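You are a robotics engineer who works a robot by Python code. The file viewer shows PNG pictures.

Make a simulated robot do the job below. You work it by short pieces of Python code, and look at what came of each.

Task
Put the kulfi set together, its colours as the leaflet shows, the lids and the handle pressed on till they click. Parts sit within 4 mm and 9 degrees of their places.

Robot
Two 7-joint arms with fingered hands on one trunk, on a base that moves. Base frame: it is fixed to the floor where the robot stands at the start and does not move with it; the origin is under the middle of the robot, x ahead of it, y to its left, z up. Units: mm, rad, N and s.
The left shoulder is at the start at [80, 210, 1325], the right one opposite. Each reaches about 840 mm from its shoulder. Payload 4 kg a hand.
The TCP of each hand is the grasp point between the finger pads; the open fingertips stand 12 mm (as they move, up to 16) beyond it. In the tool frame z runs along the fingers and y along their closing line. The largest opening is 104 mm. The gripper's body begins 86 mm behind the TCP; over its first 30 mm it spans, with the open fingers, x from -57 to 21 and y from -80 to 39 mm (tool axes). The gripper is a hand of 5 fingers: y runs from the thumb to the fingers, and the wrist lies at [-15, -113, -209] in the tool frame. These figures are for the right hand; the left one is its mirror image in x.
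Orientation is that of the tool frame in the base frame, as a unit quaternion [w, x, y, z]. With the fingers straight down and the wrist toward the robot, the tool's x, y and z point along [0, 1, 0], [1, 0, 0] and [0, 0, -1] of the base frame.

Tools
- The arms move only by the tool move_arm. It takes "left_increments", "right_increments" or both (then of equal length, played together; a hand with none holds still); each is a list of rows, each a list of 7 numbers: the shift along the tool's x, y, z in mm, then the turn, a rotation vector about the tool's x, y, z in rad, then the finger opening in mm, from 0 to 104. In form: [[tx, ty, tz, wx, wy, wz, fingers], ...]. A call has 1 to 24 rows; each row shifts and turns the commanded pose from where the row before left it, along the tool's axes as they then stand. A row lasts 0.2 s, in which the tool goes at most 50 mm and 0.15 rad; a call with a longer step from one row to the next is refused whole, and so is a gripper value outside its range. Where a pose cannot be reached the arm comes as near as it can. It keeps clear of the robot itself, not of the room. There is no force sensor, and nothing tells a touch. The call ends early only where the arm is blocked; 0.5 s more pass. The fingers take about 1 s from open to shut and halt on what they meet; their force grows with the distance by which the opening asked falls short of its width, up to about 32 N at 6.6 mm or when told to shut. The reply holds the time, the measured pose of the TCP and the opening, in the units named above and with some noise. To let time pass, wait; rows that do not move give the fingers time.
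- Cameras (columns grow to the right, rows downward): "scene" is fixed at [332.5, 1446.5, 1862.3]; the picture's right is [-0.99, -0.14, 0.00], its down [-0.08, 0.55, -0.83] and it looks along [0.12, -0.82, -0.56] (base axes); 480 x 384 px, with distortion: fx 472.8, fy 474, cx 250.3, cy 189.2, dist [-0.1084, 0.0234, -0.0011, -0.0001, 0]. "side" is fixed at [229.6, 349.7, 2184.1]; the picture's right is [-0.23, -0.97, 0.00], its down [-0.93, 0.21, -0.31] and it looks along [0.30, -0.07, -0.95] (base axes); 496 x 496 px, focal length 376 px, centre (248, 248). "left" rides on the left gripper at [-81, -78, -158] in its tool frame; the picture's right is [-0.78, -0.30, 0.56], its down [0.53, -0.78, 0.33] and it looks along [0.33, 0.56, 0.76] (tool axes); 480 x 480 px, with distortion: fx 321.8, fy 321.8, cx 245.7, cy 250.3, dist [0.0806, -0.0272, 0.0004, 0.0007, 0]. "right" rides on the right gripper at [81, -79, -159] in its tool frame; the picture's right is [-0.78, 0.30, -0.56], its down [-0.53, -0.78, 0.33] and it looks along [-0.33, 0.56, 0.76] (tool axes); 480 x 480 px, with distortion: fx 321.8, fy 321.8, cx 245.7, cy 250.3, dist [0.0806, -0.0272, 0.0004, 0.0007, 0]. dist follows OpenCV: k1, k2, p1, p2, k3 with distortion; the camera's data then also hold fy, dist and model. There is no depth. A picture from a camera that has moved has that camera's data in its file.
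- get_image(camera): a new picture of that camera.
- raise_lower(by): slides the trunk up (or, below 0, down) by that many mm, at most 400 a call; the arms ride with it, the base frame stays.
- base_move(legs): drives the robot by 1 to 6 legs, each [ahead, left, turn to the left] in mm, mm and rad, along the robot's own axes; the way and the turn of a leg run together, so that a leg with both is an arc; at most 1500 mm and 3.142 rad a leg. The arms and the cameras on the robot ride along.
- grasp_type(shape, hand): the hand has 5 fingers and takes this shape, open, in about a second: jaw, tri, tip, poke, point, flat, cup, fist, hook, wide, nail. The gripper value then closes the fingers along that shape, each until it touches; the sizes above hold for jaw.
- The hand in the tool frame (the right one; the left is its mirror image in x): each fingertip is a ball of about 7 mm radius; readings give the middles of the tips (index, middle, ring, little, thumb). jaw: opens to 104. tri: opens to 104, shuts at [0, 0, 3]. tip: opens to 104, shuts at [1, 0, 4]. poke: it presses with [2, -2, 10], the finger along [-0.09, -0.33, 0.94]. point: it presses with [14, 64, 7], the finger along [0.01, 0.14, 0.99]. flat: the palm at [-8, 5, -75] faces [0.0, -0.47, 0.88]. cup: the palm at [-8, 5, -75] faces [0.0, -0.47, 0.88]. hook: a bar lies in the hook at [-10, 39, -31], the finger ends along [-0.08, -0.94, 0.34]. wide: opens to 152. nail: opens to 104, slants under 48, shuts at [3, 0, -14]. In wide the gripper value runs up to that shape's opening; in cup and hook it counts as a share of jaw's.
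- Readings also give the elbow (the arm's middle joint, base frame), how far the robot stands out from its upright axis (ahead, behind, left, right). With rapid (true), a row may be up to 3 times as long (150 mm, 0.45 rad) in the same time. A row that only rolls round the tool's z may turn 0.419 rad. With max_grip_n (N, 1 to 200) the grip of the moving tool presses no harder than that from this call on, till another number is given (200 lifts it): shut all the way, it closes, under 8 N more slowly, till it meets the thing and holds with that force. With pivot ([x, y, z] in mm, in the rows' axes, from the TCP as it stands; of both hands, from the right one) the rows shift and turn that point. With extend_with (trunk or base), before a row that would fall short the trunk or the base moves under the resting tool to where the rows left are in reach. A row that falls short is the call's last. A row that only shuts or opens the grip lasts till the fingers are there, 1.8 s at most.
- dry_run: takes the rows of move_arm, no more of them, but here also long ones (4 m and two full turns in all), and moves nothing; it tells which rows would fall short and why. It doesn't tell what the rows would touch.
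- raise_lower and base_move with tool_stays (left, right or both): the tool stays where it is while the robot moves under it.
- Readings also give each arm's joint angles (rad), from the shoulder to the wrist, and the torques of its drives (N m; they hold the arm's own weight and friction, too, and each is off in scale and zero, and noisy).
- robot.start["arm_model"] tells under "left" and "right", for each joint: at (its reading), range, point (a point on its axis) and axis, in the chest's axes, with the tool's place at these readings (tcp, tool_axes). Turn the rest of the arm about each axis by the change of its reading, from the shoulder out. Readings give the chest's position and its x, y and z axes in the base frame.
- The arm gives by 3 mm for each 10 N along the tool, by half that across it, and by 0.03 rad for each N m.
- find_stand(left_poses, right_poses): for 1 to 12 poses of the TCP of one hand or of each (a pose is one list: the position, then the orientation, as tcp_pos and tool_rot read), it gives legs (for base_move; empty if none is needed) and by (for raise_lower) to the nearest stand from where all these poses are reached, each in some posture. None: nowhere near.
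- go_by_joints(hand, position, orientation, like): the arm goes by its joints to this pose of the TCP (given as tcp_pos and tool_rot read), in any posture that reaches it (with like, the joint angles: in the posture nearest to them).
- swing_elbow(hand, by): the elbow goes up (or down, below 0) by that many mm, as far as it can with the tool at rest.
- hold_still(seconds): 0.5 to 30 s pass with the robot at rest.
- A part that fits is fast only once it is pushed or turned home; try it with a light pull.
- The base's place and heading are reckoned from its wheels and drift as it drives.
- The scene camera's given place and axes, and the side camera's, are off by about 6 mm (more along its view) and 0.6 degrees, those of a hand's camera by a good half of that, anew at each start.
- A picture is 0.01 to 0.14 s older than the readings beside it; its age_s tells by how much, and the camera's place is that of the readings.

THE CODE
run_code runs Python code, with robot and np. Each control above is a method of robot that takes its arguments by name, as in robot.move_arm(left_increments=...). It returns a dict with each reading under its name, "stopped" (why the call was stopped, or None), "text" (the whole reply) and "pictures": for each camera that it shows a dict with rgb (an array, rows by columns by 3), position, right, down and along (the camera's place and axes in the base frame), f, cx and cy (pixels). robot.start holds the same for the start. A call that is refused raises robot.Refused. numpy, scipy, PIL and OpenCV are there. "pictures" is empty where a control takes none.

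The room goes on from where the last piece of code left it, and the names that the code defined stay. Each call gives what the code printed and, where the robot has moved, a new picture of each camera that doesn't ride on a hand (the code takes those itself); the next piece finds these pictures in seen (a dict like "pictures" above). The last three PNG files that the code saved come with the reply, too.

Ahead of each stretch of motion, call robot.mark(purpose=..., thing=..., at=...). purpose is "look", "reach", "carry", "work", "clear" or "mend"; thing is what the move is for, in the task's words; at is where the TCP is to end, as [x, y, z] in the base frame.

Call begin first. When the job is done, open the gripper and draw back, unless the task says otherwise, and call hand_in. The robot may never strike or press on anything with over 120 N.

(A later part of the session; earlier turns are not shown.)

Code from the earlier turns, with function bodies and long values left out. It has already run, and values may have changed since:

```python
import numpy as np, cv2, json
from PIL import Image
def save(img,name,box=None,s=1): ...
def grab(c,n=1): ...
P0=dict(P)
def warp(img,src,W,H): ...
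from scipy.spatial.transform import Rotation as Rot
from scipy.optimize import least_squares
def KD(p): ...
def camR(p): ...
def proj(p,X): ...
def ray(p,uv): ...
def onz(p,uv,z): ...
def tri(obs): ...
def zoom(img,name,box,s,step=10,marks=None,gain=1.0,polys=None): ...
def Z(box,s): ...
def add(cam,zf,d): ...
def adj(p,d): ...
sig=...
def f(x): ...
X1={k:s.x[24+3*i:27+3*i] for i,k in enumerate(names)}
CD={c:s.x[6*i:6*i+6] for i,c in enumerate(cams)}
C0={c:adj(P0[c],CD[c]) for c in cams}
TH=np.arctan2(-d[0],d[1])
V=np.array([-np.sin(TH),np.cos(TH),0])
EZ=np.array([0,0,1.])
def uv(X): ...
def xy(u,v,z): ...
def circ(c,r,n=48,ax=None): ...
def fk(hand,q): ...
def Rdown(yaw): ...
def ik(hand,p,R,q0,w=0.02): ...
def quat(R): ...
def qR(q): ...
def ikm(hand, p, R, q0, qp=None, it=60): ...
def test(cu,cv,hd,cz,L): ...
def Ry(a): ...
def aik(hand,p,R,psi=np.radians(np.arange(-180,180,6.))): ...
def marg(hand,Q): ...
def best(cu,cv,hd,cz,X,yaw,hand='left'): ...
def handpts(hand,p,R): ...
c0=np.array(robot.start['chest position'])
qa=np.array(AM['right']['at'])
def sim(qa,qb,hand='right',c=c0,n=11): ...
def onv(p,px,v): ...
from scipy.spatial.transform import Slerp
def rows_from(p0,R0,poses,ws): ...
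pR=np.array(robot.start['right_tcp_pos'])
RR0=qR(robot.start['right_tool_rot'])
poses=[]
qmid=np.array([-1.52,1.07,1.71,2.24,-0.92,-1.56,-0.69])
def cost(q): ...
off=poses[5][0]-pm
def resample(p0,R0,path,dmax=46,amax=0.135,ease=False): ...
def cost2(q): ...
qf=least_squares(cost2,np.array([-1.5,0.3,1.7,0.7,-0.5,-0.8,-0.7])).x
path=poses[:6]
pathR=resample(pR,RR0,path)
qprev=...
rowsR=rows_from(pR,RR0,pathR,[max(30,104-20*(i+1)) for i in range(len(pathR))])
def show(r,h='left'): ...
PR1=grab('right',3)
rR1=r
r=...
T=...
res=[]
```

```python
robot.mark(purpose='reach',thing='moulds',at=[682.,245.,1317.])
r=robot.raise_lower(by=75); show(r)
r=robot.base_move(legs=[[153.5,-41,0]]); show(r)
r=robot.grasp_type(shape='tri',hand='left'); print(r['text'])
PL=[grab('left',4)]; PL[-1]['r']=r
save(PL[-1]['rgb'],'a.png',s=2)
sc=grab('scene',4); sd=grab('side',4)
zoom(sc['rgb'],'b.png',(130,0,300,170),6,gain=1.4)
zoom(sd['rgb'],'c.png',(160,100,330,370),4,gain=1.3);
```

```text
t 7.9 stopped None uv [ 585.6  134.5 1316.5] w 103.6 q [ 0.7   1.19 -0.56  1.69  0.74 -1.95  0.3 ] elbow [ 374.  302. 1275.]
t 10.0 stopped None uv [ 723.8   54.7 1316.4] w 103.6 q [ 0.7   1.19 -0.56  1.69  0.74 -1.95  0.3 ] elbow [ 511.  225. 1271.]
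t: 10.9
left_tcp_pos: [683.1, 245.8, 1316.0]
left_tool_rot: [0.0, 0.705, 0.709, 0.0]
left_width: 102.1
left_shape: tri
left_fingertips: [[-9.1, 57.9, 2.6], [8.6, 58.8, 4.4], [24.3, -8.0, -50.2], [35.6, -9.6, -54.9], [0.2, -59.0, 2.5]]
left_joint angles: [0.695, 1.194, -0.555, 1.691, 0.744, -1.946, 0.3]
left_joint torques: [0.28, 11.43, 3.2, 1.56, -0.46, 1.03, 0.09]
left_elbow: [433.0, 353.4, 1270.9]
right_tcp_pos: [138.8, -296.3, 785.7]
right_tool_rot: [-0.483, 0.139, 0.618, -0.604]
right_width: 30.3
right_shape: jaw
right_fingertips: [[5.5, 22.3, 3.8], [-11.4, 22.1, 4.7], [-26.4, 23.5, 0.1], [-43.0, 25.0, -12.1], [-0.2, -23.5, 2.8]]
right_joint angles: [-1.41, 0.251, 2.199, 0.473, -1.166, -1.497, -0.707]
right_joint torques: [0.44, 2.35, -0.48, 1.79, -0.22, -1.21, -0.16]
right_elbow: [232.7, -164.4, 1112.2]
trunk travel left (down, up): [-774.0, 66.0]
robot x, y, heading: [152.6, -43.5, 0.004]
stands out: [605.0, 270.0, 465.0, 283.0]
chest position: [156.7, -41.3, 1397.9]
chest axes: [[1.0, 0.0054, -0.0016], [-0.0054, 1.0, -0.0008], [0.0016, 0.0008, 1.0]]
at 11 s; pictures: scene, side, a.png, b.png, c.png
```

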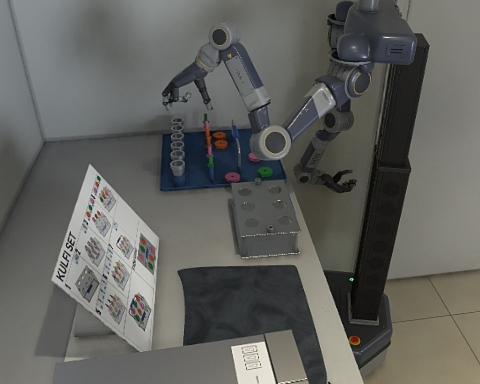

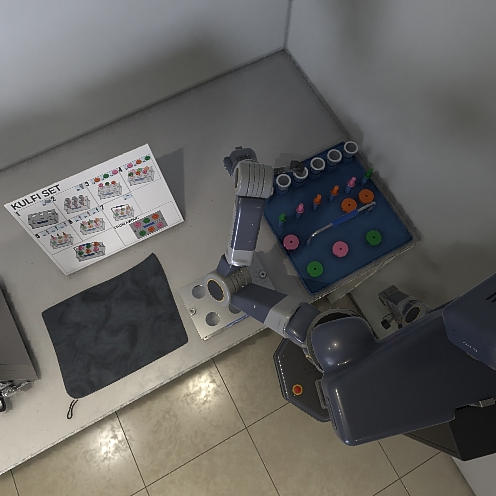

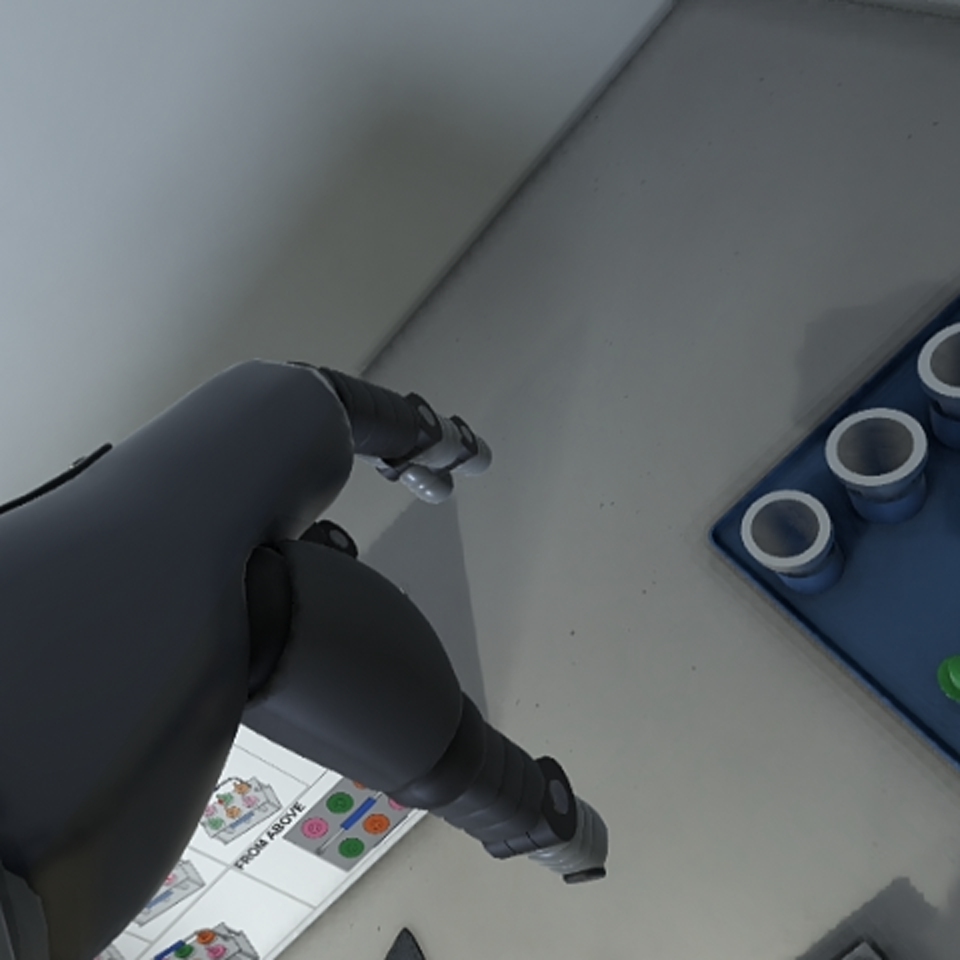

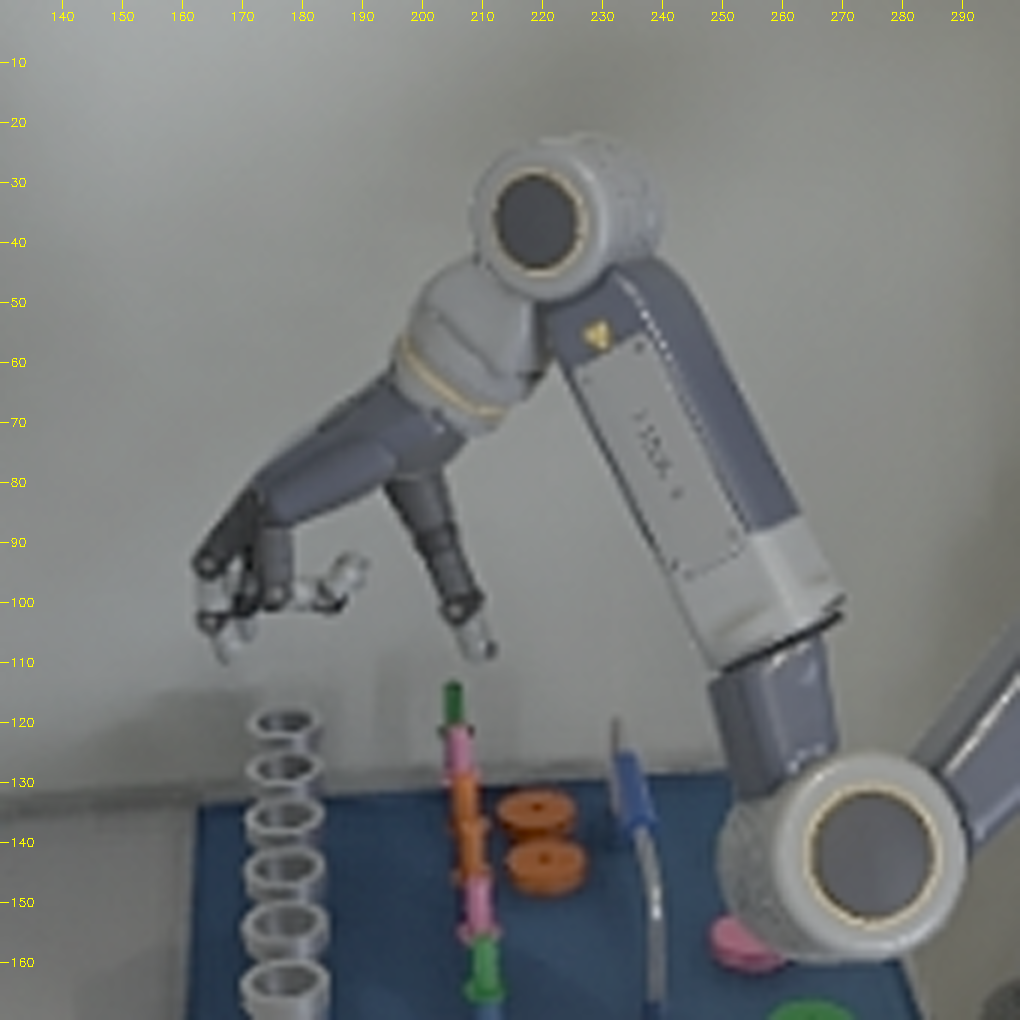

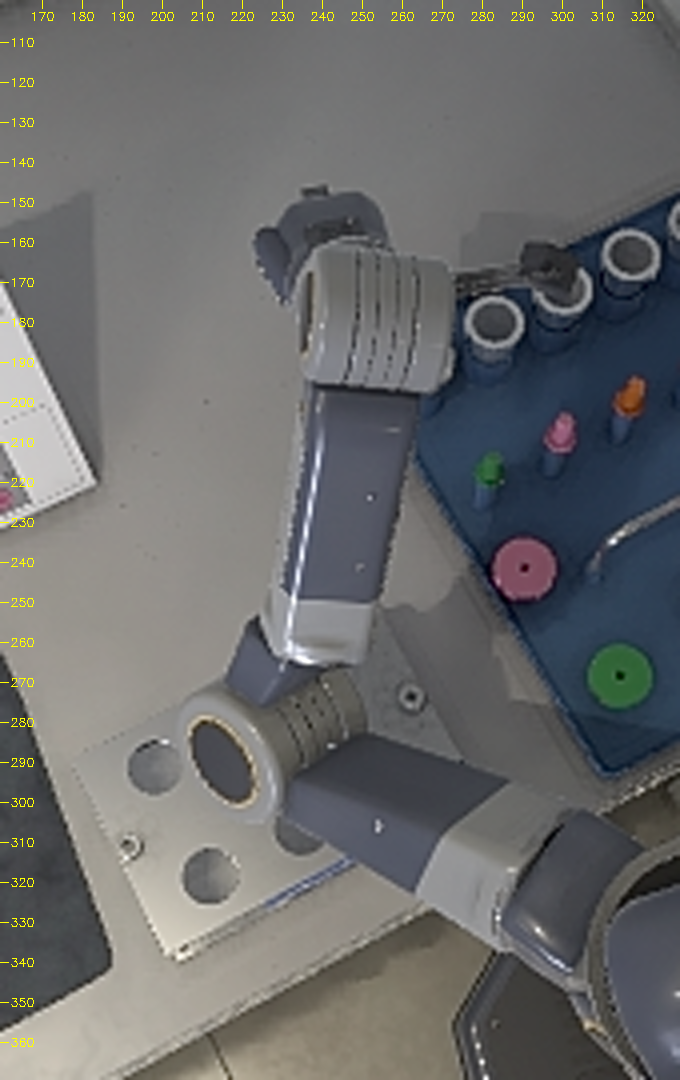

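```python
from scipy.ndimage import map_coordinates, gaussian_filter
def pose(r,h='left'): return np.array(r[h+'_tcp_pos'],float),qR(r[h+'_tool_rot'])
for p_,r_ in [(P0['left'],robot.start),(PL[0],PL[0]['r'])]:
    p,R=pose(r_); print(R.T@(p_['position']-p),(camR(p_)@R).round(4).tolist())
for p_,r_ in [(P0['right'],robot.start),(PR1,rR1)]:
    p,R=pose(r_,'right'); print(R.T@(p_['position']-p),(camR(p_)@R).round(4).tolist())
def circ3(c,r,t,n=None):
    if n is None: e1,e2=np.array([1.,0,0]),np.array([0,1.,0])
    else:
        n=np.array(n,float)/np.linalg.norm(n); e1=np.cross([0,1.,0],n); e1/=np.linalg.norm(e1); e2=np.cross(n,e1)
    return np.array(c)+r*(np.cos(t)[:,None]*e1+np.sin(t)[:,None]*e2)
def edges(cam,c,r,w=3.0,pol=0,N=72,thr=4,n=None,tsel=None,chan=None):
    """edge points near the projected circle; pol=+1: brighter outside, -1: brighter inside"""
    img=cam['rgb'].astype(np.float32)
    t=np.linspace(0,2*np.pi,N,endpoint=False)
    if tsel is not None: t=t[tsel(t)]
    a=proj(cam,circ3(c,r,t,n)); b=proj(cam,circ3(c,r,t+1e-3,n)); tg=(b-a); tg/=np.linalg.norm(tg,axis=1)[:,None]
    nr=np.c_[tg[:,1],-tg[:,0]]; cc=proj(cam,c)[0]; nr*=np.sign(((a-cc)*nr).sum(1))[:,None]
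    s=np.arange(-w-1,w+1.01,0.2); out=[]
    for i in range(len(t)):
        if not(3<a[i,0]<img.shape[1]-4 and 3<a[i,1]<img.shape[0]-4): continue
        pr=0
        for k in(-0.7,0,0.7):
            pts=a[i]+s[:,None]*nr[i]+k*tg[i]
            pr=pr+np.stack([map_coordinates(img[...,ch],[pts[:,1],pts[:,0]],order=1,mode='nearest') for ch in range(3)],1)/3
        g=np.gradient(gaussian_filter(pr,(2.5,0)),0.2,axis=0)
        if chan is not None: m=g@np.array(chan,float)*(pol if pol else 1)
        elif pol: m=pol*g.mean(1)
        else: m=np.linalg.norm(g,axis=1)/1.73
        m2=m[5:-5]; j=np.argmax(m2)+5
        if m[j]<thr or j<=5 or j>=len(s)-6: continue
        dj=0.5*(m[j-1]-m[j+1])/(m[j-1]-2*m[j]+m[j+1]-1e-9)
        out.append(a[i]+(s[j]+0.2*dj)*nr[i])
    return np.array(out).reshape(-1,2)
def cres(cam,pts,c,r,n=None,dirs=None):
    """signed pixel-like distance of edge points from a circle"""
    d=ray(cam,pts) if dirs is None else dirs
    n=EZ if n is None else np.array(n)/np.linalg.norm(n)
    t=((c-cam['position'])@n)/(d@n); X=cam['position']+d*t[:,None]-c
    rr=np.linalg.norm(X,axis=1); e=X/rr[:,None]; tg=np.cross(n,e); m=np.cross(tg,d); m/=np.linalg.norm(m,axis=1)[:,None]
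    return (rr-r)*np.abs((e*m).sum(1))*cam['f']/t
def fitc(cam,c,r,pol=0,ws=(5,3,2),free='xy',thr=4,**kw):
    c=np.array(c,float)
    for w in ws:
        pts=edges(cam,c,r,w,pol,thr=thr,**kw)
        if len(pts)<8: return None
        d=ray(cam,pts)
        def un(x):
            cc=c.copy(); cc[:2]=x[:2]; rr=r
            if 'z' in free: cc[2]=x[2]
            if 'r' in free: rr=x[2]
            return cc,rr
        x0=list(c[:2])+([c[2]] if 'z' in free else [])+([r] if 'r' in free else [])
        s=least_squares(lambda x:cres(cam,pts,*un(x),dirs=d),x0,loss='cauchy',f_scale=0.4)
        c,r=un(s.x)
    ok=np.abs(s.fun)<0.9
    return dict(c=c,r=r,pts=pts[ok],n=int(ok.sum()),rms=float(np.sqrt(np.mean(s.fun[ok]**2))))
TT=np.linspace(0,2*np.pi,60)
for nm,cam in [('L0',C0['left']),('L1',adj(PL[0],CD['left'])),('R0',C0['right'])]:
    for k in ['M1','M2','M3','M4','M5','M6']:
        f1=fitc(cam,X1[k],17.5,pol=1,free='xyr')
        if f1 and f1['n']>25: print(nm,k,uv(f1['c']).round(1),round(f1['r'],2),f1['n'],round(f1['rms'],2))
for k in ['BR','BL','FR']:
    f1=fitc(C0['left'],X1[k],19.5,free='xyr'); print(k,uv(f1['c']).round(1),round(f1['r'],2),f1['n'],round(f1['rms'],2))
for k in ['gA','pB','gB','oA','oB']:
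    cam=adj(PR1,CD['right']); f1=fitc(cam,X1[k],3,pol=1,free='xyr',ws=(4,3,2)); 
    if f1: print(k,uv(f1['c']).round(1),round(f1['r'],2),f1['n'],round(f1['rms'],2))
```

```text
[ -80.62303943  -76.72303943 -157.57776091] [[-0.7752, -0.297, 0.5575], [0.5359, -0.7766, 0.3313], [0.3345, 0.5556, 0.7612]]
[ -80.75853421  -78.2581571  -160.4       ] [[-0.7776, -0.2951, 0.5552], [0.5328, -0.7781, 0.3327], [0.3338, 0.5545, 0.7623]]
[  80.84935811  -79.95064189 -159.30381714] [[-0.7772, 0.2952, -0.5557], [-0.534, -0.7766, 0.3343], [-0.3329, 0.5565, 0.7612]]
[  81.32621168  -77.94292693 -157.57803602] [[-0.7774, 0.2969, -0.5546], [-0.5345, -0.7767, 0.3334], [-0.3317, 0.5556, 0.7624]]
L0 M1 [ 768.7  -39.5 1078.6] 18.12 72 0.07
L0 M2 [ 768.6 -104.9 1078.6] 18.11 72 0.07
L0 M3 [ 768.7 -170.4 1078.6] 18.1 72 0.07
L1 M1 [ 772.4  -41.7 1078.6] 18.36 72 0.07
L1 M2 [ 772.8 -107.8 1078.6] 18.34 72 0.08
L1 M3 [ 773.4 -173.9 1078.6] 18.32 26 0.03
R0 M1 [ 769.8  -40.6 1078.6] 18.12 40 0.04
R0 M2 [ 769.5 -106.4 1078.6] 18.05 72 0.06
R0 M3 [ 769.7 -172.1 1078.6] 18.01 72 0.04
R0 M4 [ 769.5 -238.  1078.6] 17.97 72 0.06
R0 M5 [ 769.5 -303.9 1078.5] 17.99 72 0.08
R0 M6 [ 769.4 -369.8 1078.5] 17.94 72 0.08
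BR [ 569.4  150.2 1076.5] 20.62 72 0.15
BL [ 569.1  301.3 1076.5] 20.61 43 0.14
FR [ 478.   150.2 1076.4] 20.71 34 0.13
gA [ 474.8  -59.3 1017. ] 4.01 72 0.03
pB [ 493.3 -167.4 1017. ] 3.88 72 0.05
gB [ 474.1 -284.9 1017. ] 3.85 72 0.05
oA [ 609.4 -276.8 1017. ] 3.82 72 0.04
oB [ 610.5 -346.5 1017. ] 3.54 72 0.1
at 11 s; pictures: none, as the robot has not moved
```

```python
MS=[]  # samples of the camera's given mount in the tool frame
for p_,r_ in [(P0['left'],robot.start),(PL[0],PL[0]['r'])]:
    p,R=pose(r_); MS.append((R.T@(p_['position']-p),camR(p_)@R))
def mount():
    t=np.mean([m[0] for m in MS]+[np.array([-81,-78.2,-158.4])]*6,0)
    M=Rot.from_matrix([m[1] for m in MS]).mean().as_matrix(); return t,M
def toolpose(cam):
    t,M=mount(); R=camR(cam).T@M; return cam['position']-R@t,R
LAST={}
def snap(r=None,n=3,keep=True):
    c=grab('left',n); c['r']=r if r is not None else LAST['r']
    p,R=pose(c['r']); MS.append((R.T@(c['position']-p),camR(c)@R))
    c['cmd']=(CMD['p'].copy(),CMD['R'].copy())
    if keep: PL.append(c)
    return c
def RY(yaw): return Rdown(TH+np.radians(yaw))
def plan(way,s0=14,s1=8,vmax=46,rad=40,amax=0.125):
    """way: list of (p,R,width[,corner radius]) after the commanded pose"""
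    ps=[CMD['p']]+[np.array(w[0],float) for w in way]; Rs=Rot.from_matrix([CMD['R']]+[w[1] for w in way]); Ws=[CMD['w']]+[w[2] for w in way]
    rs=[0]+[w[3] if len(w)>3 else rad for w in way]
    n=len(ps); D=[ps[0]]; Tm=[0.]
    for i in range(1,n):
        if i<n-1:
            a=ps[i]-ps[i-1]; b=ps[i+1]-ps[i]; la=np.linalg.norm(a)+1e-9; lb=np.linalg.norm(b)+1e-9
            ra=min(rs[i],la*(0.5 if i>1 else 0.9)); rb=min(rs[i],lb*(0.5 if i<n-2 else 0.9))
            A=ps[i]-a/la*ra; B=ps[i]+b/lb*rb
            for t in np.linspace(0,1,13):
                D.append((1-t)**2*A+2*t*(1-t)*ps[i]+t*t*B); Tm.append((1-t)**2*(i-ra/la)+2*t*(1-t)*i+t*t*(i+rb/lb))
        else: D.append(ps[i]); Tm.append(float(i))
    D=np.array(D); Tm=np.array(Tm); k=np.arange(len(D)); kk=np.linspace(0,len(D)-1,len(D)*25)
    D=np.stack([np.interp(kk,k,D[:,j]) for j in range(3)],1); Tm=np.clip(np.interp(kk,k,Tm),0,n-1)
    RR=Slerp(np.arange(n),Rs)(Tm); ds=np.linalg.norm(np.diff(D,axis=0),axis=1); s=np.r_[0,np.cumsum(ds)]; sm=(s[1:]+s[:-1])/2
    v=np.minimum(vmax,np.minimum(np.sqrt(s0**2*0.5+22*sm),np.sqrt(s1**2*0.5+14*(s[-1]-sm))))
    dt=np.maximum(ds/v,(RR[:-1].inv()*RR[1:]).magnitude()/amax)+1e-9; T=np.r_[0,np.cumsum(dt)]
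    N=max(1,int(np.ceil(T[-1]))); out=[]
    for t in np.linspace(0,T[-1],N+1)[1:]:
        tm=np.interp(t,T,Tm); out.append((np.array([np.interp(t,T,D[:,j]) for j in range(3)]),Slerp(np.arange(n),Rs)(min(tm,n-1)).as_matrix(),float(np.interp(tm,np.arange(n),Ws))))
    out[-1]=(ps[-1],way[-1][1],float(Ws[-1]))
    return out
def torows(st): return rows_from(CMD['p'],CMD['R'],[(p,R) for p,R,w in st],[w for p,R,w in st])
def play(st,**kw):
    for i in range(0,len(st),24):
        part=st[i:i+24]; r=robot.move_arm(left_increments=torows(part),**kw); LAST['r']=r
        if r['stopped'] is not None or 'short' in r['text']:
            print(r['text']); raise RuntimeError('stopped')
        CMD['p'],CMD['R'],CMD['w']=part[-1][0].copy(),part[-1][1].copy(),part[-1][2]
    return r
def dry(st):
    t=robot.dry_run(left_increments=torows(st[:24]))['text'].split('\n')[0]; return t
def go(way,check=True,grip=None,**kw):
    st=plan(way,**kw)
    if check:
        t=dry(st)
        if 'every row' not in t: print(t); raise RuntimeError('dry')
    return play(st,**({} if grip is None else dict(max_grip_n=grip)))
def mark(pu,th,at): robot.mark(purpose=pu,thing=th,at=[round(float(x),1) for x in at])
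def state(c):
    p,R=toolpose(c); r=c['r']
    print('t',r['t'],'tcp',uv(p).round(1),'meas-cmd',uv(p-c['cmd'][0]).round(2),(Rot.from_matrix(R@c['cmd'][1].T).as_rotvec()*1000).round(1),'w',r['left_width'],'q',np.round(r['left_joint angles'],2),'elbow',uv(r['left_elbow']).round())
p,R=toolpose(PL[0]); CMD=dict(p=p,R=R,w=104.); LAST['r']=PL[0]['r']; PL[0]['cmd']=(p,R)
G={k:v+xy(1.5,-1.5,0) for k,v in X1.items()}
tgt=G['M1']+[0,0,45]
mark('reach','mould 1',G['M1']+[0,0,-2])
r=go([(G['M1']+[0,0,110],RY(-20),75),(tgt,RY(-20),66)])
c=snap(); state(c); print(r['left_fingertips'])
save(c['rgb'],'a.png',s=2)
```

```text
t 13.9 tcp [ 769.5  -41.7 1124.3] meas-cmd [-0.1  -0.07  0.75] [ 1.2  3.1 -2.7] w 65.3 q [ 0.64  0.87 -0.94  1.51  0.53 -1.39  0.33] elbow [ 472.  198. 1197.]
[[-8.7, 40.4, 4.5], [9.5, 39.7, 3.6], [24.4, -7.0, -55.0], [36.6, -8.3, -61.7], [-0.2, -40.0, 2.3]]
at 14 s; pictures: scene, side, a.png
```

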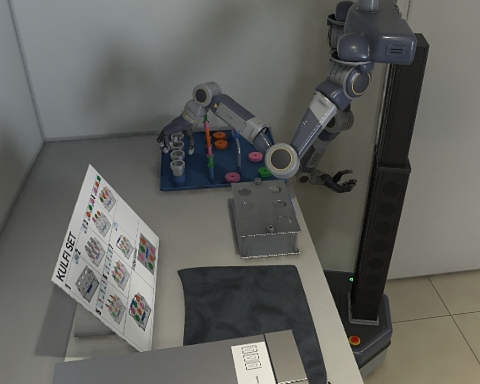

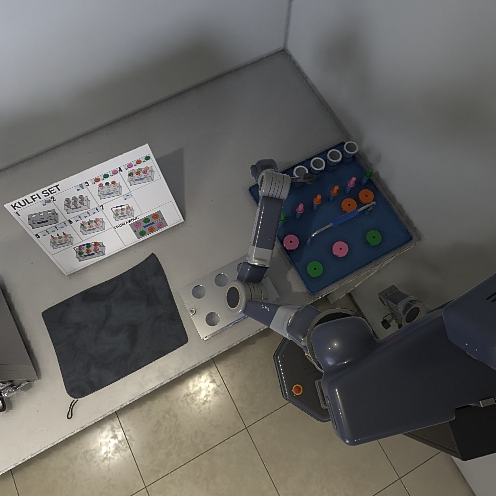

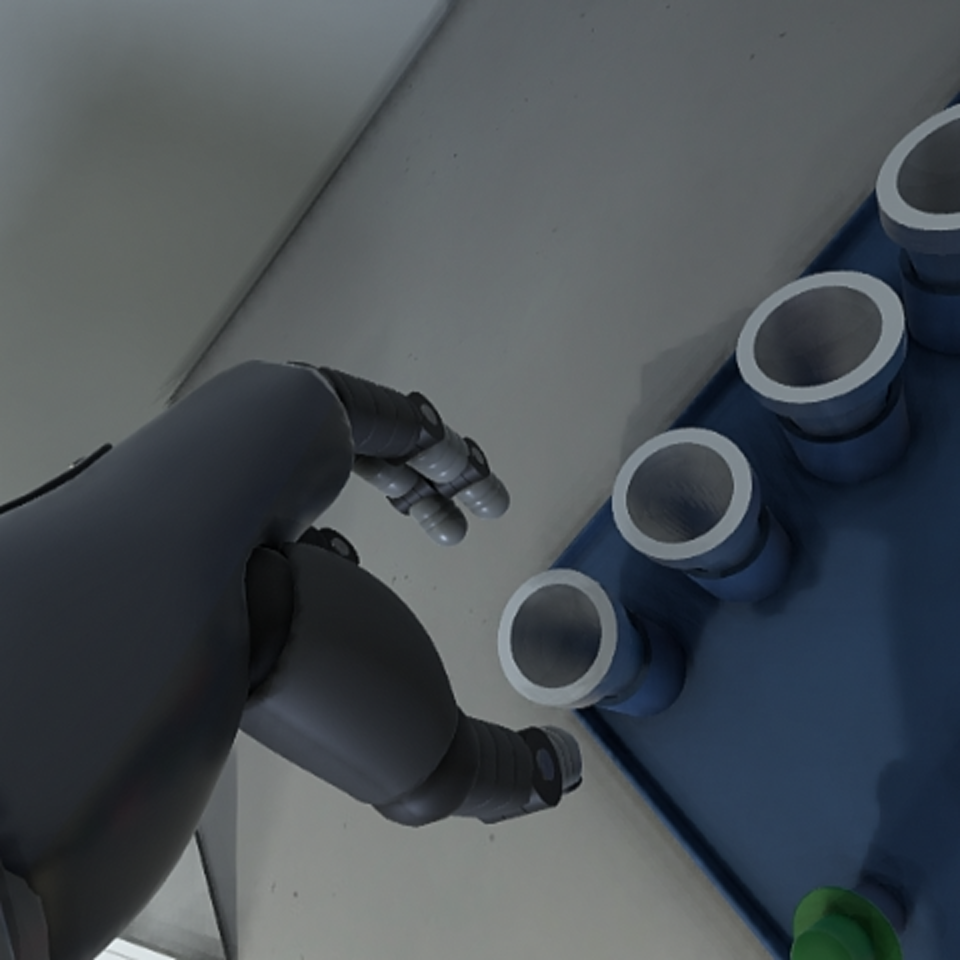

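```python
OB=[]   # (cam, kind, feature, ring, pts)
RAD=dict(mi=18.1,mo=23.2,hole=20.6,lo=25.,lh=3.8,ko=9.,ki=4.8)
RPR=dict(RAD); BIAS={k:0. for k in RAD}
CAL=dict(left=CD['left'].copy(),right=CD['right'].copy(),odo=np.array([1.5,-1.5,0.]))
def cal(cam,kind='L',C=None):
    C=CAL if C is None else C
    q=adj(cam,C['right' if kind=='R0' else 'left'])
    if kind!='L':
        o=C['odo']; Rz=Rot.from_euler('z',o[2]).as_matrix(); piv=np.array([150,-40,0.])
        q['position']=Rz@(q['position']-piv)+piv+[o[0],o[1],0]
        q['right'],q['down'],q['along']=camR(q)@Rz.T
    return q
POL=dict(mi=1,mo=0,hole=0,lo=0,lh=1,ko=0,ki=1)
def observe(cam,kind,k,ring,nmin=24,ws=(7,3,2),pr=True,**kw):
    q=cal(cam,kind)
    f1=fitc(q,G[k],RAD[ring],pol=POL[ring],free='xyr',ws=ws,**kw)
    if f1 is None or f1['n']<nmin or abs(f1['r']-RAD[ring])>0.08*RAD[ring]+0.3:
        if pr and f1: print('  skip',k,ring,f1['n'],round(f1['r'],1))
        return None
    K,D=KD(cam); nrm=cv2.undistortPointsIter(f1['pts'].reshape(-1,1,2),K,D,None,None,(3,50,1e-9)).reshape(-1,2)
    nrm=np.c_[nrm,np.ones(len(nrm))]; nrm/=np.linalg.norm(nrm,axis=1)[:,None]
    OB.append(dict(cam=cam,kind=kind,k=k,ring=ring,nrm=nrm,pts=f1['pts']))
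    if pr: print('  ',k,ring,uv(f1['c']-G[k])[:2].round(1),round(f1['r'],2),f1['n'],round(f1['rms'],2))
    return f1
GROUPS=[['M1','M2','M3','M4','M5','M6'],['pA','pB','gA','gB','oA','oB'],['BL','BM','BR','FL','FM','FR'],['KL','KR']]
TIPS=[]
def BA(pr=True):
    feats=sorted({o['k'] for o in OB}); rings=sorted({o['ring'] for o in OB})
    camids=list({id(o['cam']):o['cam'] for o in OB}.items()); ci={i:j for j,(i,_) in enumerate(camids)}
    nf,nr,nc=len(feats),len(rings),len(camids)
    def un(x):
        C=dict(left=x[:6],right=x[6:12],odo=x[12:15]); i=15
        X={k:x[i+3*j:i+3*j+3] for j,k in enumerate(feats)}; i+=3*nf
        return C,X,dict(zip(rings,x[i:i+nr])),dict(zip(rings,x[i+nr:i+2*nr])),x[i+2*nr:].reshape(nc,6)
    def f(x):
        C,X,Rr,B,E=un(x); r=[]; cache={}
        for o in OB:
            i=id(o['cam'])
            if i not in cache:
                q=adj(cal(o['cam'],o['kind'],C),E[ci[i]]); cache[i]=(q,np.array([q['right'],q['down'],q['along']]))
            q,Rc=cache[i]
            r.append((cres(q,None,X[o['k']],Rr[o['ring']],dirs=o['nrm'][::2]@Rc)-B[o['ring']])/0.3)
        for cam,P_,px in TIPS:
            r.append((proj(cal(cam,'L',C),P_)[0]-px)/0.8)
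        r+=[C['left']/sig['left'],C['right']/sig['right'],C['odo']/[3,3,.005],np.array([B[k]/0.2 for k in rings]),np.array([(Rr[k]-RPR[k])/1.5 for k in rings]),(E/[.15,.15,.15,.0005,.0005,.0005]).ravel()]
        r.append(np.concatenate([(X[k]-G[k])/8 for k in feats]))
        for g in GROUPS:
            z=np.array([X[k][2] for k in g if k in X])
            if len(z)>1: r.append((z-z.mean())/0.1)
        return np.concatenate(r)
    x0=np.r_[CAL['left'],CAL['right'],CAL['odo'],np.concatenate([G[k] for k in feats]),[RAD[k] for k in rings],[BIAS[k] for k in rings],np.zeros(6*nc)]
    s=least_squares(f,x0,x_scale='jac',loss='soft_l1',f_scale=2,max_nfev=12)
    C,X,Rr,B,E=un(s.x); CAL.update({k:v.copy() for k,v in C.items()}); G.update({k:v.copy() for k,v in X.items()}); RAD.update(Rr); BIAS.update(B)
    sd=np.sqrt(np.diag(np.linalg.inv(s.jac.T@s.jac)))
    if pr:
        print('cost',round(s.cost,1),len(s.fun),{k:v.round(4).tolist() for k,v in CAL.items()},'sd',sd[:6].round(4)); print({k:(round(Rr[k],2),round(B[k],2)) for k in rings}, 'max pose err',np.abs(E).max(0).round(4))
        for j,k in enumerate(feats): print(k,uv(G[k]).round(1),sd[15+3*j:18+3*j].round(1),end='; ')
        print()
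for cam,kind in [(P0['left'],'L0'),(P0['right'],'R0'),(PL[0],'L'),(PL[1],'L')]:
    print(kind)
    for k in GROUPS[0]: observe(cam,kind,k,'mi',pr=kind=='L')
for k in ['BR','BL','FR']: observe(P0['left'],'L0',k,'hole',ws=(3,2,2))
observe(P0['left'],'L0','KR','ki',ws=(3,2,2))
for cam in [P0['right'],PR1]:
    for k in GROUPS[1]: observe(cam,'R0',k,'lh',ws=(3,2,2),pr=False)
print(len(OB)); BA()
c=PL[1]; p,R=toolpose(c); tp=np.array(c['r']['left_fingertips'])@R.T+p
q=cal(c)
pl=[proj(q,circ3(t_,7,TT,n=t_-q['position'])) for t_ in tp[[0,1,4]]]+[proj(q,circ3(G['M1']+[0,0,dz],rr,TT)) for dz,rr in[(0,23),(-12,23)]]+[proj(q,circ3(G['M2']+[0,0,dz],rr,TT)) for dz,rr in[(0,23),(-12,23)]]
zoom(c['rgb'],'a.png',(180,200,400,420),5,step=20,gain=1.3,polys=pl);
```

```text
L0
R0
L
   M1 mi [ 2.8 -0. ] 18.36 72 0.07
   M2 mi [ 3. -1.] 18.34 72 0.08
   M3 mi [ 3.6 -1.5] 18.32 26 0.03
L
   M1 mi [5.  0.8] 18.43 72 0.09
   M2 mi [ 5.1 -0.3] 18.44 72 0.11
   M3 mi [ 5.6 -1.1] 18.47 72 0.08
   M4 mi [ 6.1 -1.1] 18.31 32 0.04
   BR hole [0.2 0.5] 20.62 72 0.15
   BL hole [-1.7  0.7] 20.6 43 0.13
   FR hole [-0.1  0.1] 20.76 34 0.12
   KR ki [-0.4 -0.1] 4.87 72 0.1
28
cost 70.6 1016 {'left': [3.5605, 2.9754, -2.5064, -0.0053, 0.0024, 0.0112], 'right': [-0.3866, 0.7398, 0.8099, -0.008, -0.011, -0.0005], 'odo': [4.5345, -1.9804, 0.0026]} sd [1.6227 1.4537 1.6672 0.0021 0.0017 0.0021]
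{'hole': (np.float64(20.6), np.float64(-0.0)), 'ki': (np.float64(4.83), np.float64(0.0)), 'lh': (np.float64(4.1), np.float64(-0.2)), 'mi': (np.float64(18.44), np.float64(-0.15))} max pose err [0.4741 0.2084 0.1287 0.0009 0.0009 0.0006]
BL [ 572.1  298.  1076.5] [1.9 3.4 4.1]; BR [ 573.   147.4 1076.5] [1.7 1.9 4.1]; FR [ 481.8  146.9 1076.5] [1.6 1.9 4.1]; KR [ 527.4  105.2 1092.5] [1.7 2.  7.9]; M1 [ 772.9  -41.5 1080. ] [1.6 1.6 1.9]; M2 [ 773.4 -107.3 1079.9] [1.6 1.5 1.9]; M3 [ 773.8 -173.  1079.9] [1.6 1.5 1.9]; M4 [ 774.3 -238.9 1079.9] [1.6 1.5 1.9]; M5 [ 774.3 -304.8 1079.9] [1.7 1.5 1.9]; M6 [ 774.5 -370.7 1079.9] [1.8 1.6 1.9]; gA [ 477.2  -61.7 1018. ] [1.6 1.4 2.1]; gB [ 477.2 -286.9 1018. ] [1.8 1.4 2.1]; oA [ 613.  -278.6 1018. ] [2.3 1.4 2.1]; oB [ 614.3 -348.4 1018. ] [2.4 1.5 2.1]; pA [ 592.4  -39.4 1018. ] [1.9 1.5 2.1]; pB [ 496.1 -169.4 1018. ] [1.7 1.3 2.1];
at 14 s; pictures: a.png
```

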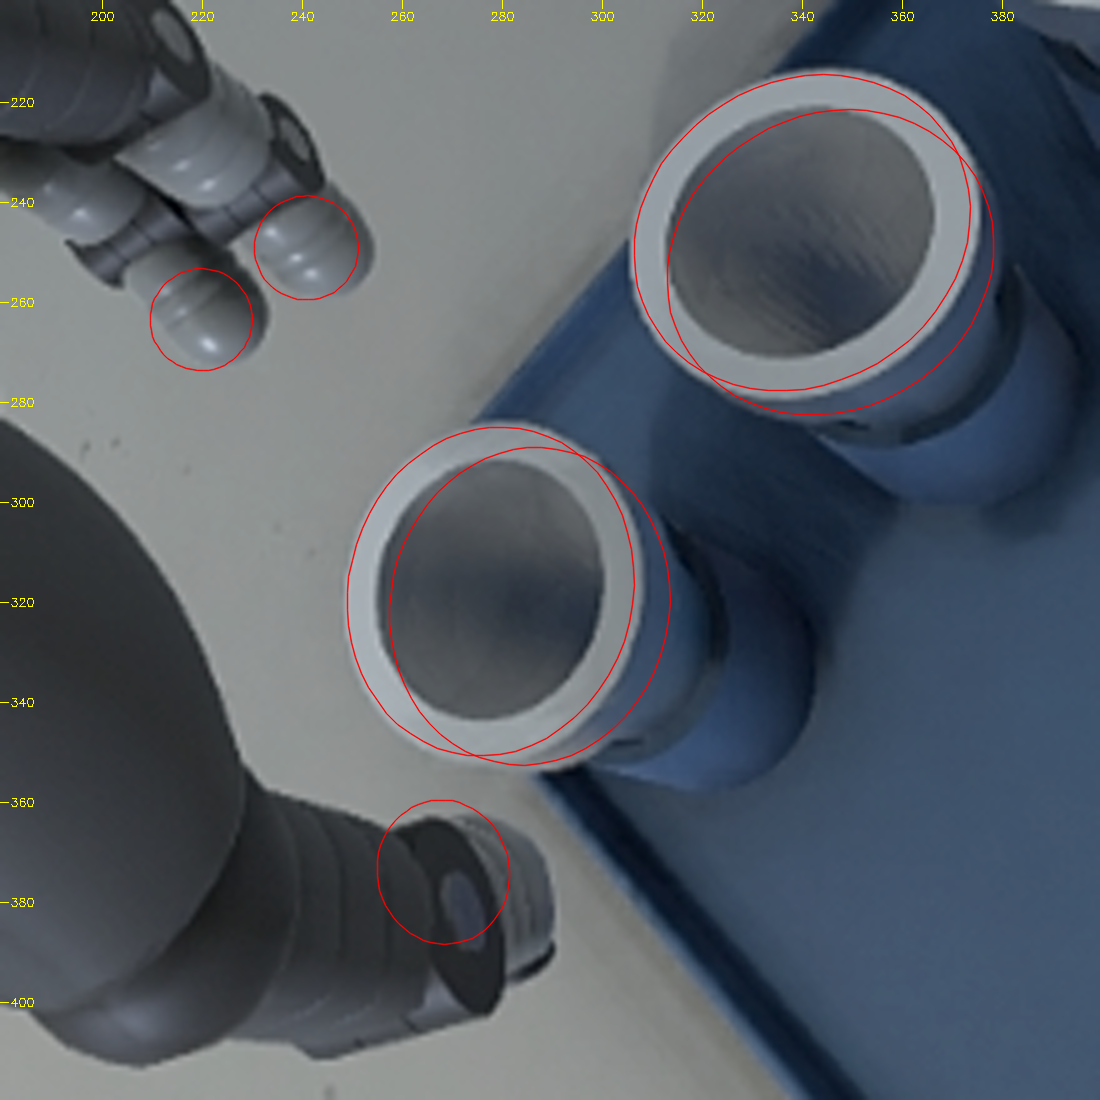

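```python
P0['left']['r']=robot.start
ims=[]
for c in [P0['left'],PL[0],PL[1]]:
    p,R=toolpose(c); tp=np.array(c['r']['left_fingertips'])@R.T+p
    row=[]
    for t_ in [(tp[0]+tp[1])/2,tp[4]]:
        u_,v_=proj(c,t_)[0].astype(int); 
        pl=[proj(c,circ3(t2,7,TT,n=t2-c['position'])) for t2 in tp[[0,1,4]]]
        row.append(zoom(c['rgb'],None,(u_-30,v_-30,u_+30,v_+30),8,step=10,gain=1.5,polys=pl))
    ims.append(np.vstack(row))
Image.fromarray(np.hstack(ims)).save('a.png')
```

```text
at 14 s; pictures: a.png
```

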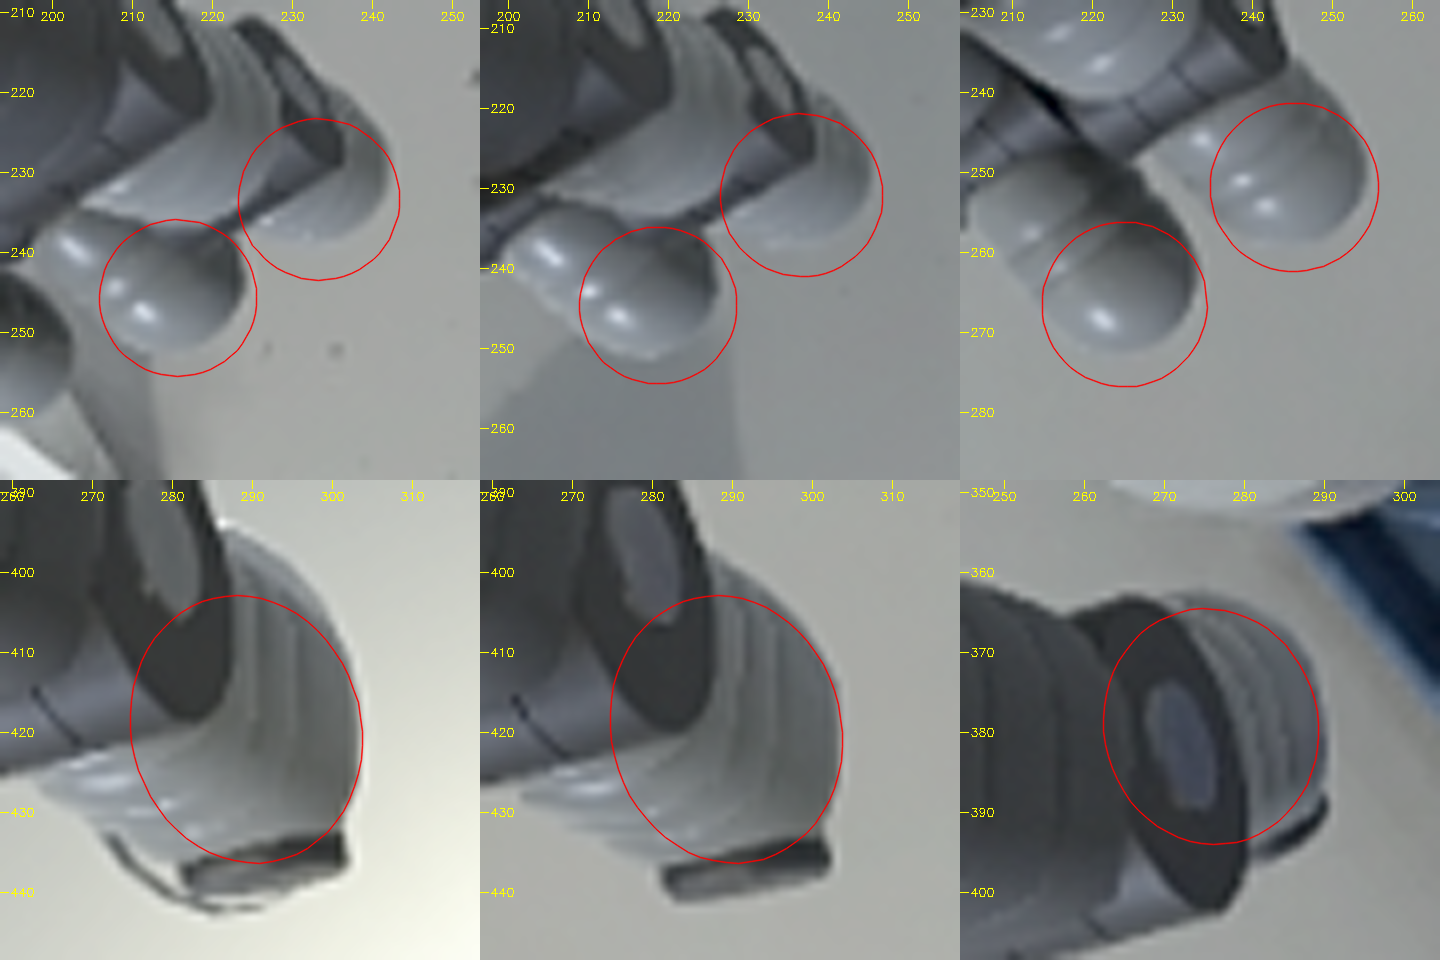

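```python
TIPS.clear()
for c,pxs in [(P0['left'],[(232.5,229.5),(215,243.1),None]),(PL[0],[(236,228),(217.1,242.1),(289,417.5)]),(PL[1],[(244.6,249),(223.5,262.9),(276.5,378)])]:
    p,R=toolpose(c); tp=np.array(c['r']['left_fingertips'])@R.T+p
    for t_,px in zip(tp[[0,1,4]],pxs):
        if px: TIPS.append((c,t_,np.array(px)))
for k in ['M1','M2','M3']: 
    RAD['mo']=23.7; observe(PL[1],'L',k,'mo',ws=(2.5,2,2))
BA()
print([(proj(cal(c),t_)[0]-px).round(1) for c,t_,px in TIPS]); print(mount())
```

```text
M1 mo [-0.4 -0.1] 23.83 72 0.1
   M2 mo [-0.3 -0. ] 23.89 72 0.09
   M3 mo [-0.3  0. ] 23.89 72 0.09
cost 72.9 1142 {'left': [0.7614, 3.9727, 2.5472, -0.0095, 0.0024, 0.0076], 'right': [-2.0406, -1.1613, 2.4987, -0.0082, -0.009, -0.0018], 'odo': [4.7127, -2.2058, 0.0041]} sd [0.3364 0.4728 0.6963 0.0019 0.0013 0.0017]
{'hole': (np.float64(20.36), np.float64(0.0)), 'ki': (np.float64(4.78), np.float64(0.0)), 'lh': (np.float64(4.13), np.float64(-0.2)), 'mi': (np.float64(18.5), np.float64(-0.14)), 'mo': (np.float64(23.98), np.float64(-0.03))} max pose err [0.1382 0.0456 0.0916 0.0004 0.0005 0.0005]
BL [ 576.2  299.1 1077.7] [1.  3.1 4.1]; BR [ 576.5  150.1 1077.7] [1.  1.4 4.1]; FR [ 486.4  149.9 1077.7] [0.8 1.3 4.1]; KR [ 531.3  108.6 1093.3] [1.  1.4 7.9]; M1 [ 777.7  -39.  1076.7] [0.5 0.4 0.8]; M2 [ 777.9 -104.9 1076.7] [0.5 0.4 0.9]; M3 [ 778.  -170.8 1076.7] [0.6 0.4 0.9]; M4 [ 778.2 -236.9 1076.7] [0.7 0.5 0.9]; M5 [ 778.3 -303.1 1076.7] [0.8 0.6 0.9]; M6 [ 778.4 -369.1 1076.7] [1.  0.8 0.9]; gA [ 480.3  -59.1 1014.7] [1.1 0.9 1.6]; gB [ 480.1 -285.3 1014.6] [1.4 0.8 1.6]; oA [ 616.5 -276.9 1014.7] [1.8 0.6 1.6]; oB [ 617.7 -346.7 1014.6] [1.9 0.7 1.6]; pA [ 595.9  -36.8 1014.7] [1.3 0.8 1.6]; pB [ 499.2 -167.4 1014.6] [1.3 0.8 1.6]; 
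[array([0.6, 1. ]), array([ 0.3, -0.2]), array([ 0.4, -0.1]), array([ 1.2, -0.3]), array([-1. ,  0.4]), array([ 0.3, -0.1]), array([-0.1,  0.8]), array([-1.8, -1. ])]
(array([ -80.88951015,  -77.7891632 , -158.68370184]), array([[-0.77626197, -0.296383  ,  0.55639417],
       [ 0.53489356, -0.77674241,  0.33250579],
       [ 0.33362589,  0.55572326,  0.76148895]]))
at 14 s; pictures: none, as the robot has not moved
```

```python
def grip(w,n=None):
    kw={} if n is None else dict(max_grip_n=n)
    r=robot.move_arm(left_increments=[[0,0,0,0,0,0,float(w)]],**kw); LAST['r']=r; CMD['w']=float(w)
    if r['stopped']: print(r['text'])
    return r
def err(c): return toolpose(c)[0]-c['cmd'][0]
R=RY(-20); tg=G['M1']+[0,0,-1.7]-0.9*R[:,1]-err(PL[1])
mark('reach','mould 1',tg)
go([(tg+[0,0,22],R,64),(tg,R,62)],s1=6)
c=snap(); state(c)
for k in ['M1','M2','M3']:
    observe(c,'L',k,'mi'); observe(c,'L',k,'mo',ws=(2.5,2,2))
p,Rr=toolpose(c); print('mould in tool',Rr.T@(fitc(cal(c),G['M1'],18.5,pol=1)['c']-p))
r=grip(0,14); c2=snap(keep=False); state(c2); print(r['left_fingertips'])
p,Rr=toolpose(c2); f1=fitc(cal(c2),G['M1'],18.45,pol=1,free='xyz'); print('mould in tool',Rr.T@(f1['c']-p),uv(f1['c']))
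Image.fromarray(np.hstack([zoom(x['rgb'],None,(170,200,350,400),4,step=20,gain=1.3) for x in (c,c2)])).save('a.png')
```

```text
t 15.1 tcp [ 775.1  -39.2 1073.1] meas-cmd [-1.93 -0.61 -1.15] [ 2.   3.2 -3.4] w 62.0 q [ 0.66  0.8  -0.99  1.43  0.48 -1.25  0.3 ] elbow [ 452.  195. 1181.]
   M1 mi [-1.  -0.6] 18.33 68 0.14
   M1 mo [-1.  -0.5] 23.8 53 0.21
   M2 mi [-1.  -0.2] 18.31 72 0.08
   M2 mo [-1.  -0.2] 23.86 72 0.09
   M3 mi [-1.   0.1] 18.32 72 0.07
   M3 mo [-1.   0.1] 23.86 72 0.1
mould in tool [ 0.23819287  1.75470911 -3.60087977]
t 16.4 tcp [ 774.8  -39.3 1073.1] meas-cmd [-2.18 -0.68 -1.15] [ 1.9  3.4 -3.3] w 41.7 q [ 0.66  0.8  -0.99  1.43  0.48 -1.25  0.3 ] elbow [ 451.  194. 1177.]
[[-9.6, 26.4, 4.6], [8.9, 26.5, 4.2], [25.5, -7.3, -57.2], [38.1, -8.1, -64.1], [-0.7, -28.6, 3.2]]
mould in tool [ 0.67675557 -0.16812345 -3.36652494] [ 774.9026038   -38.56713273 1076.48665463]
at 16 s; pictures: scene, side, a.png
```

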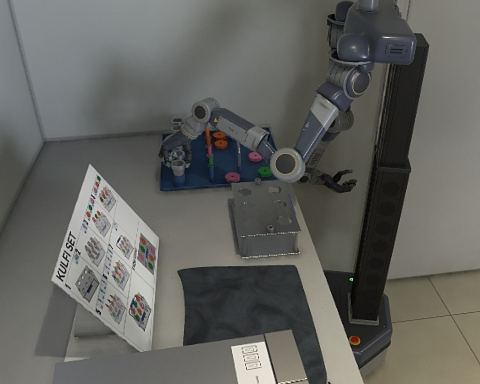

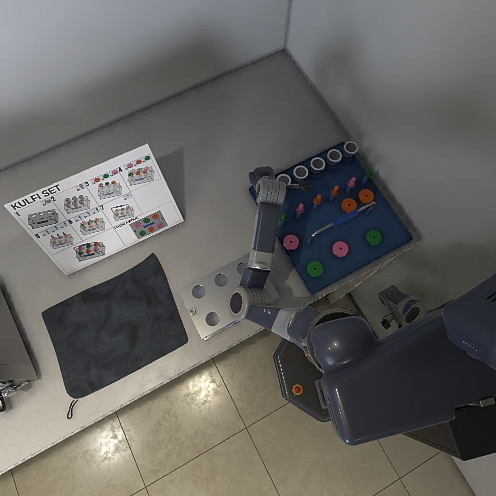

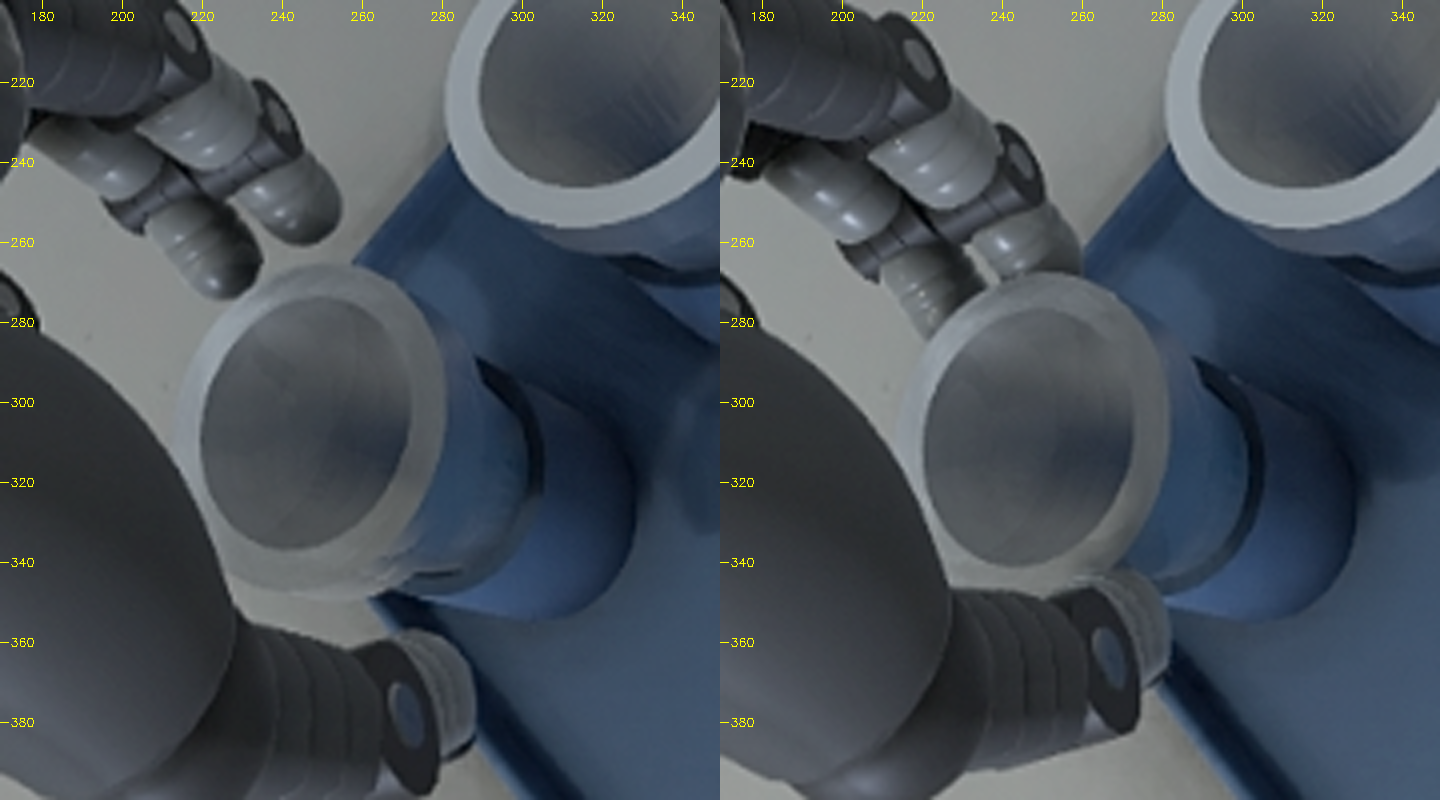

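```python
p0=CMD['p'].copy(); R=RY(-10); tg=G['BL']+[0,0,92]
mark('carry','mould 1',G['BL']+[0,0,12])
go([(p0+[0,0,85],CMD['R'],0,35),(G['BL']+[20,-40,110],R,0,40),(tg,R,0)],s0=10,s1=10)
c=snap(); state(c)
p,Rr=toolpose(c); f1=fitc(cal(c),p+Rr@[0.7,-0.2,-3.4],18.45,pol=1,free='xyz'); print('mould in tool',Rr.T@(f1['c']-p))
G['BM']=(G['BL']+G['BR'])/2; G['FL']=G['FR']+G['BL']-G['BR']; G['FM']=(G['FL']+G['FR'])/2; G['KL']=G['KR']+234*V
q=cal(c); pl=[proj(q,circ3(G[k],20.4,TT)) for k in GROUPS[2]]
pl+=[proj(q,circ3(f1['c']+[0,0,dz],rr,TT)) for dz,rr in [(-12,24),(-75,13)]]
pl=[x for x in pl if np.abs(x).max()<900]
zoom(c['rgb'],'a.png',(0,0,480,480),2.5,step=40,gain=1.2,polys=pl);
```

```text
t 19.9 tcp [ 573.9  300.9 1169.6] meas-cmd [-2.25  1.86 -0.1 ] [-3.8  7.9 -0.3] w 40.0 q [ 1.69  0.65 -0.69  1.94  0.93 -1.8  -0.39] elbow [ 281.  272. 1153.]
mould in tool [-0.56364301 -1.39145152 -5.5865002 ]
at 20 s; pictures: scene, side, a.png
```

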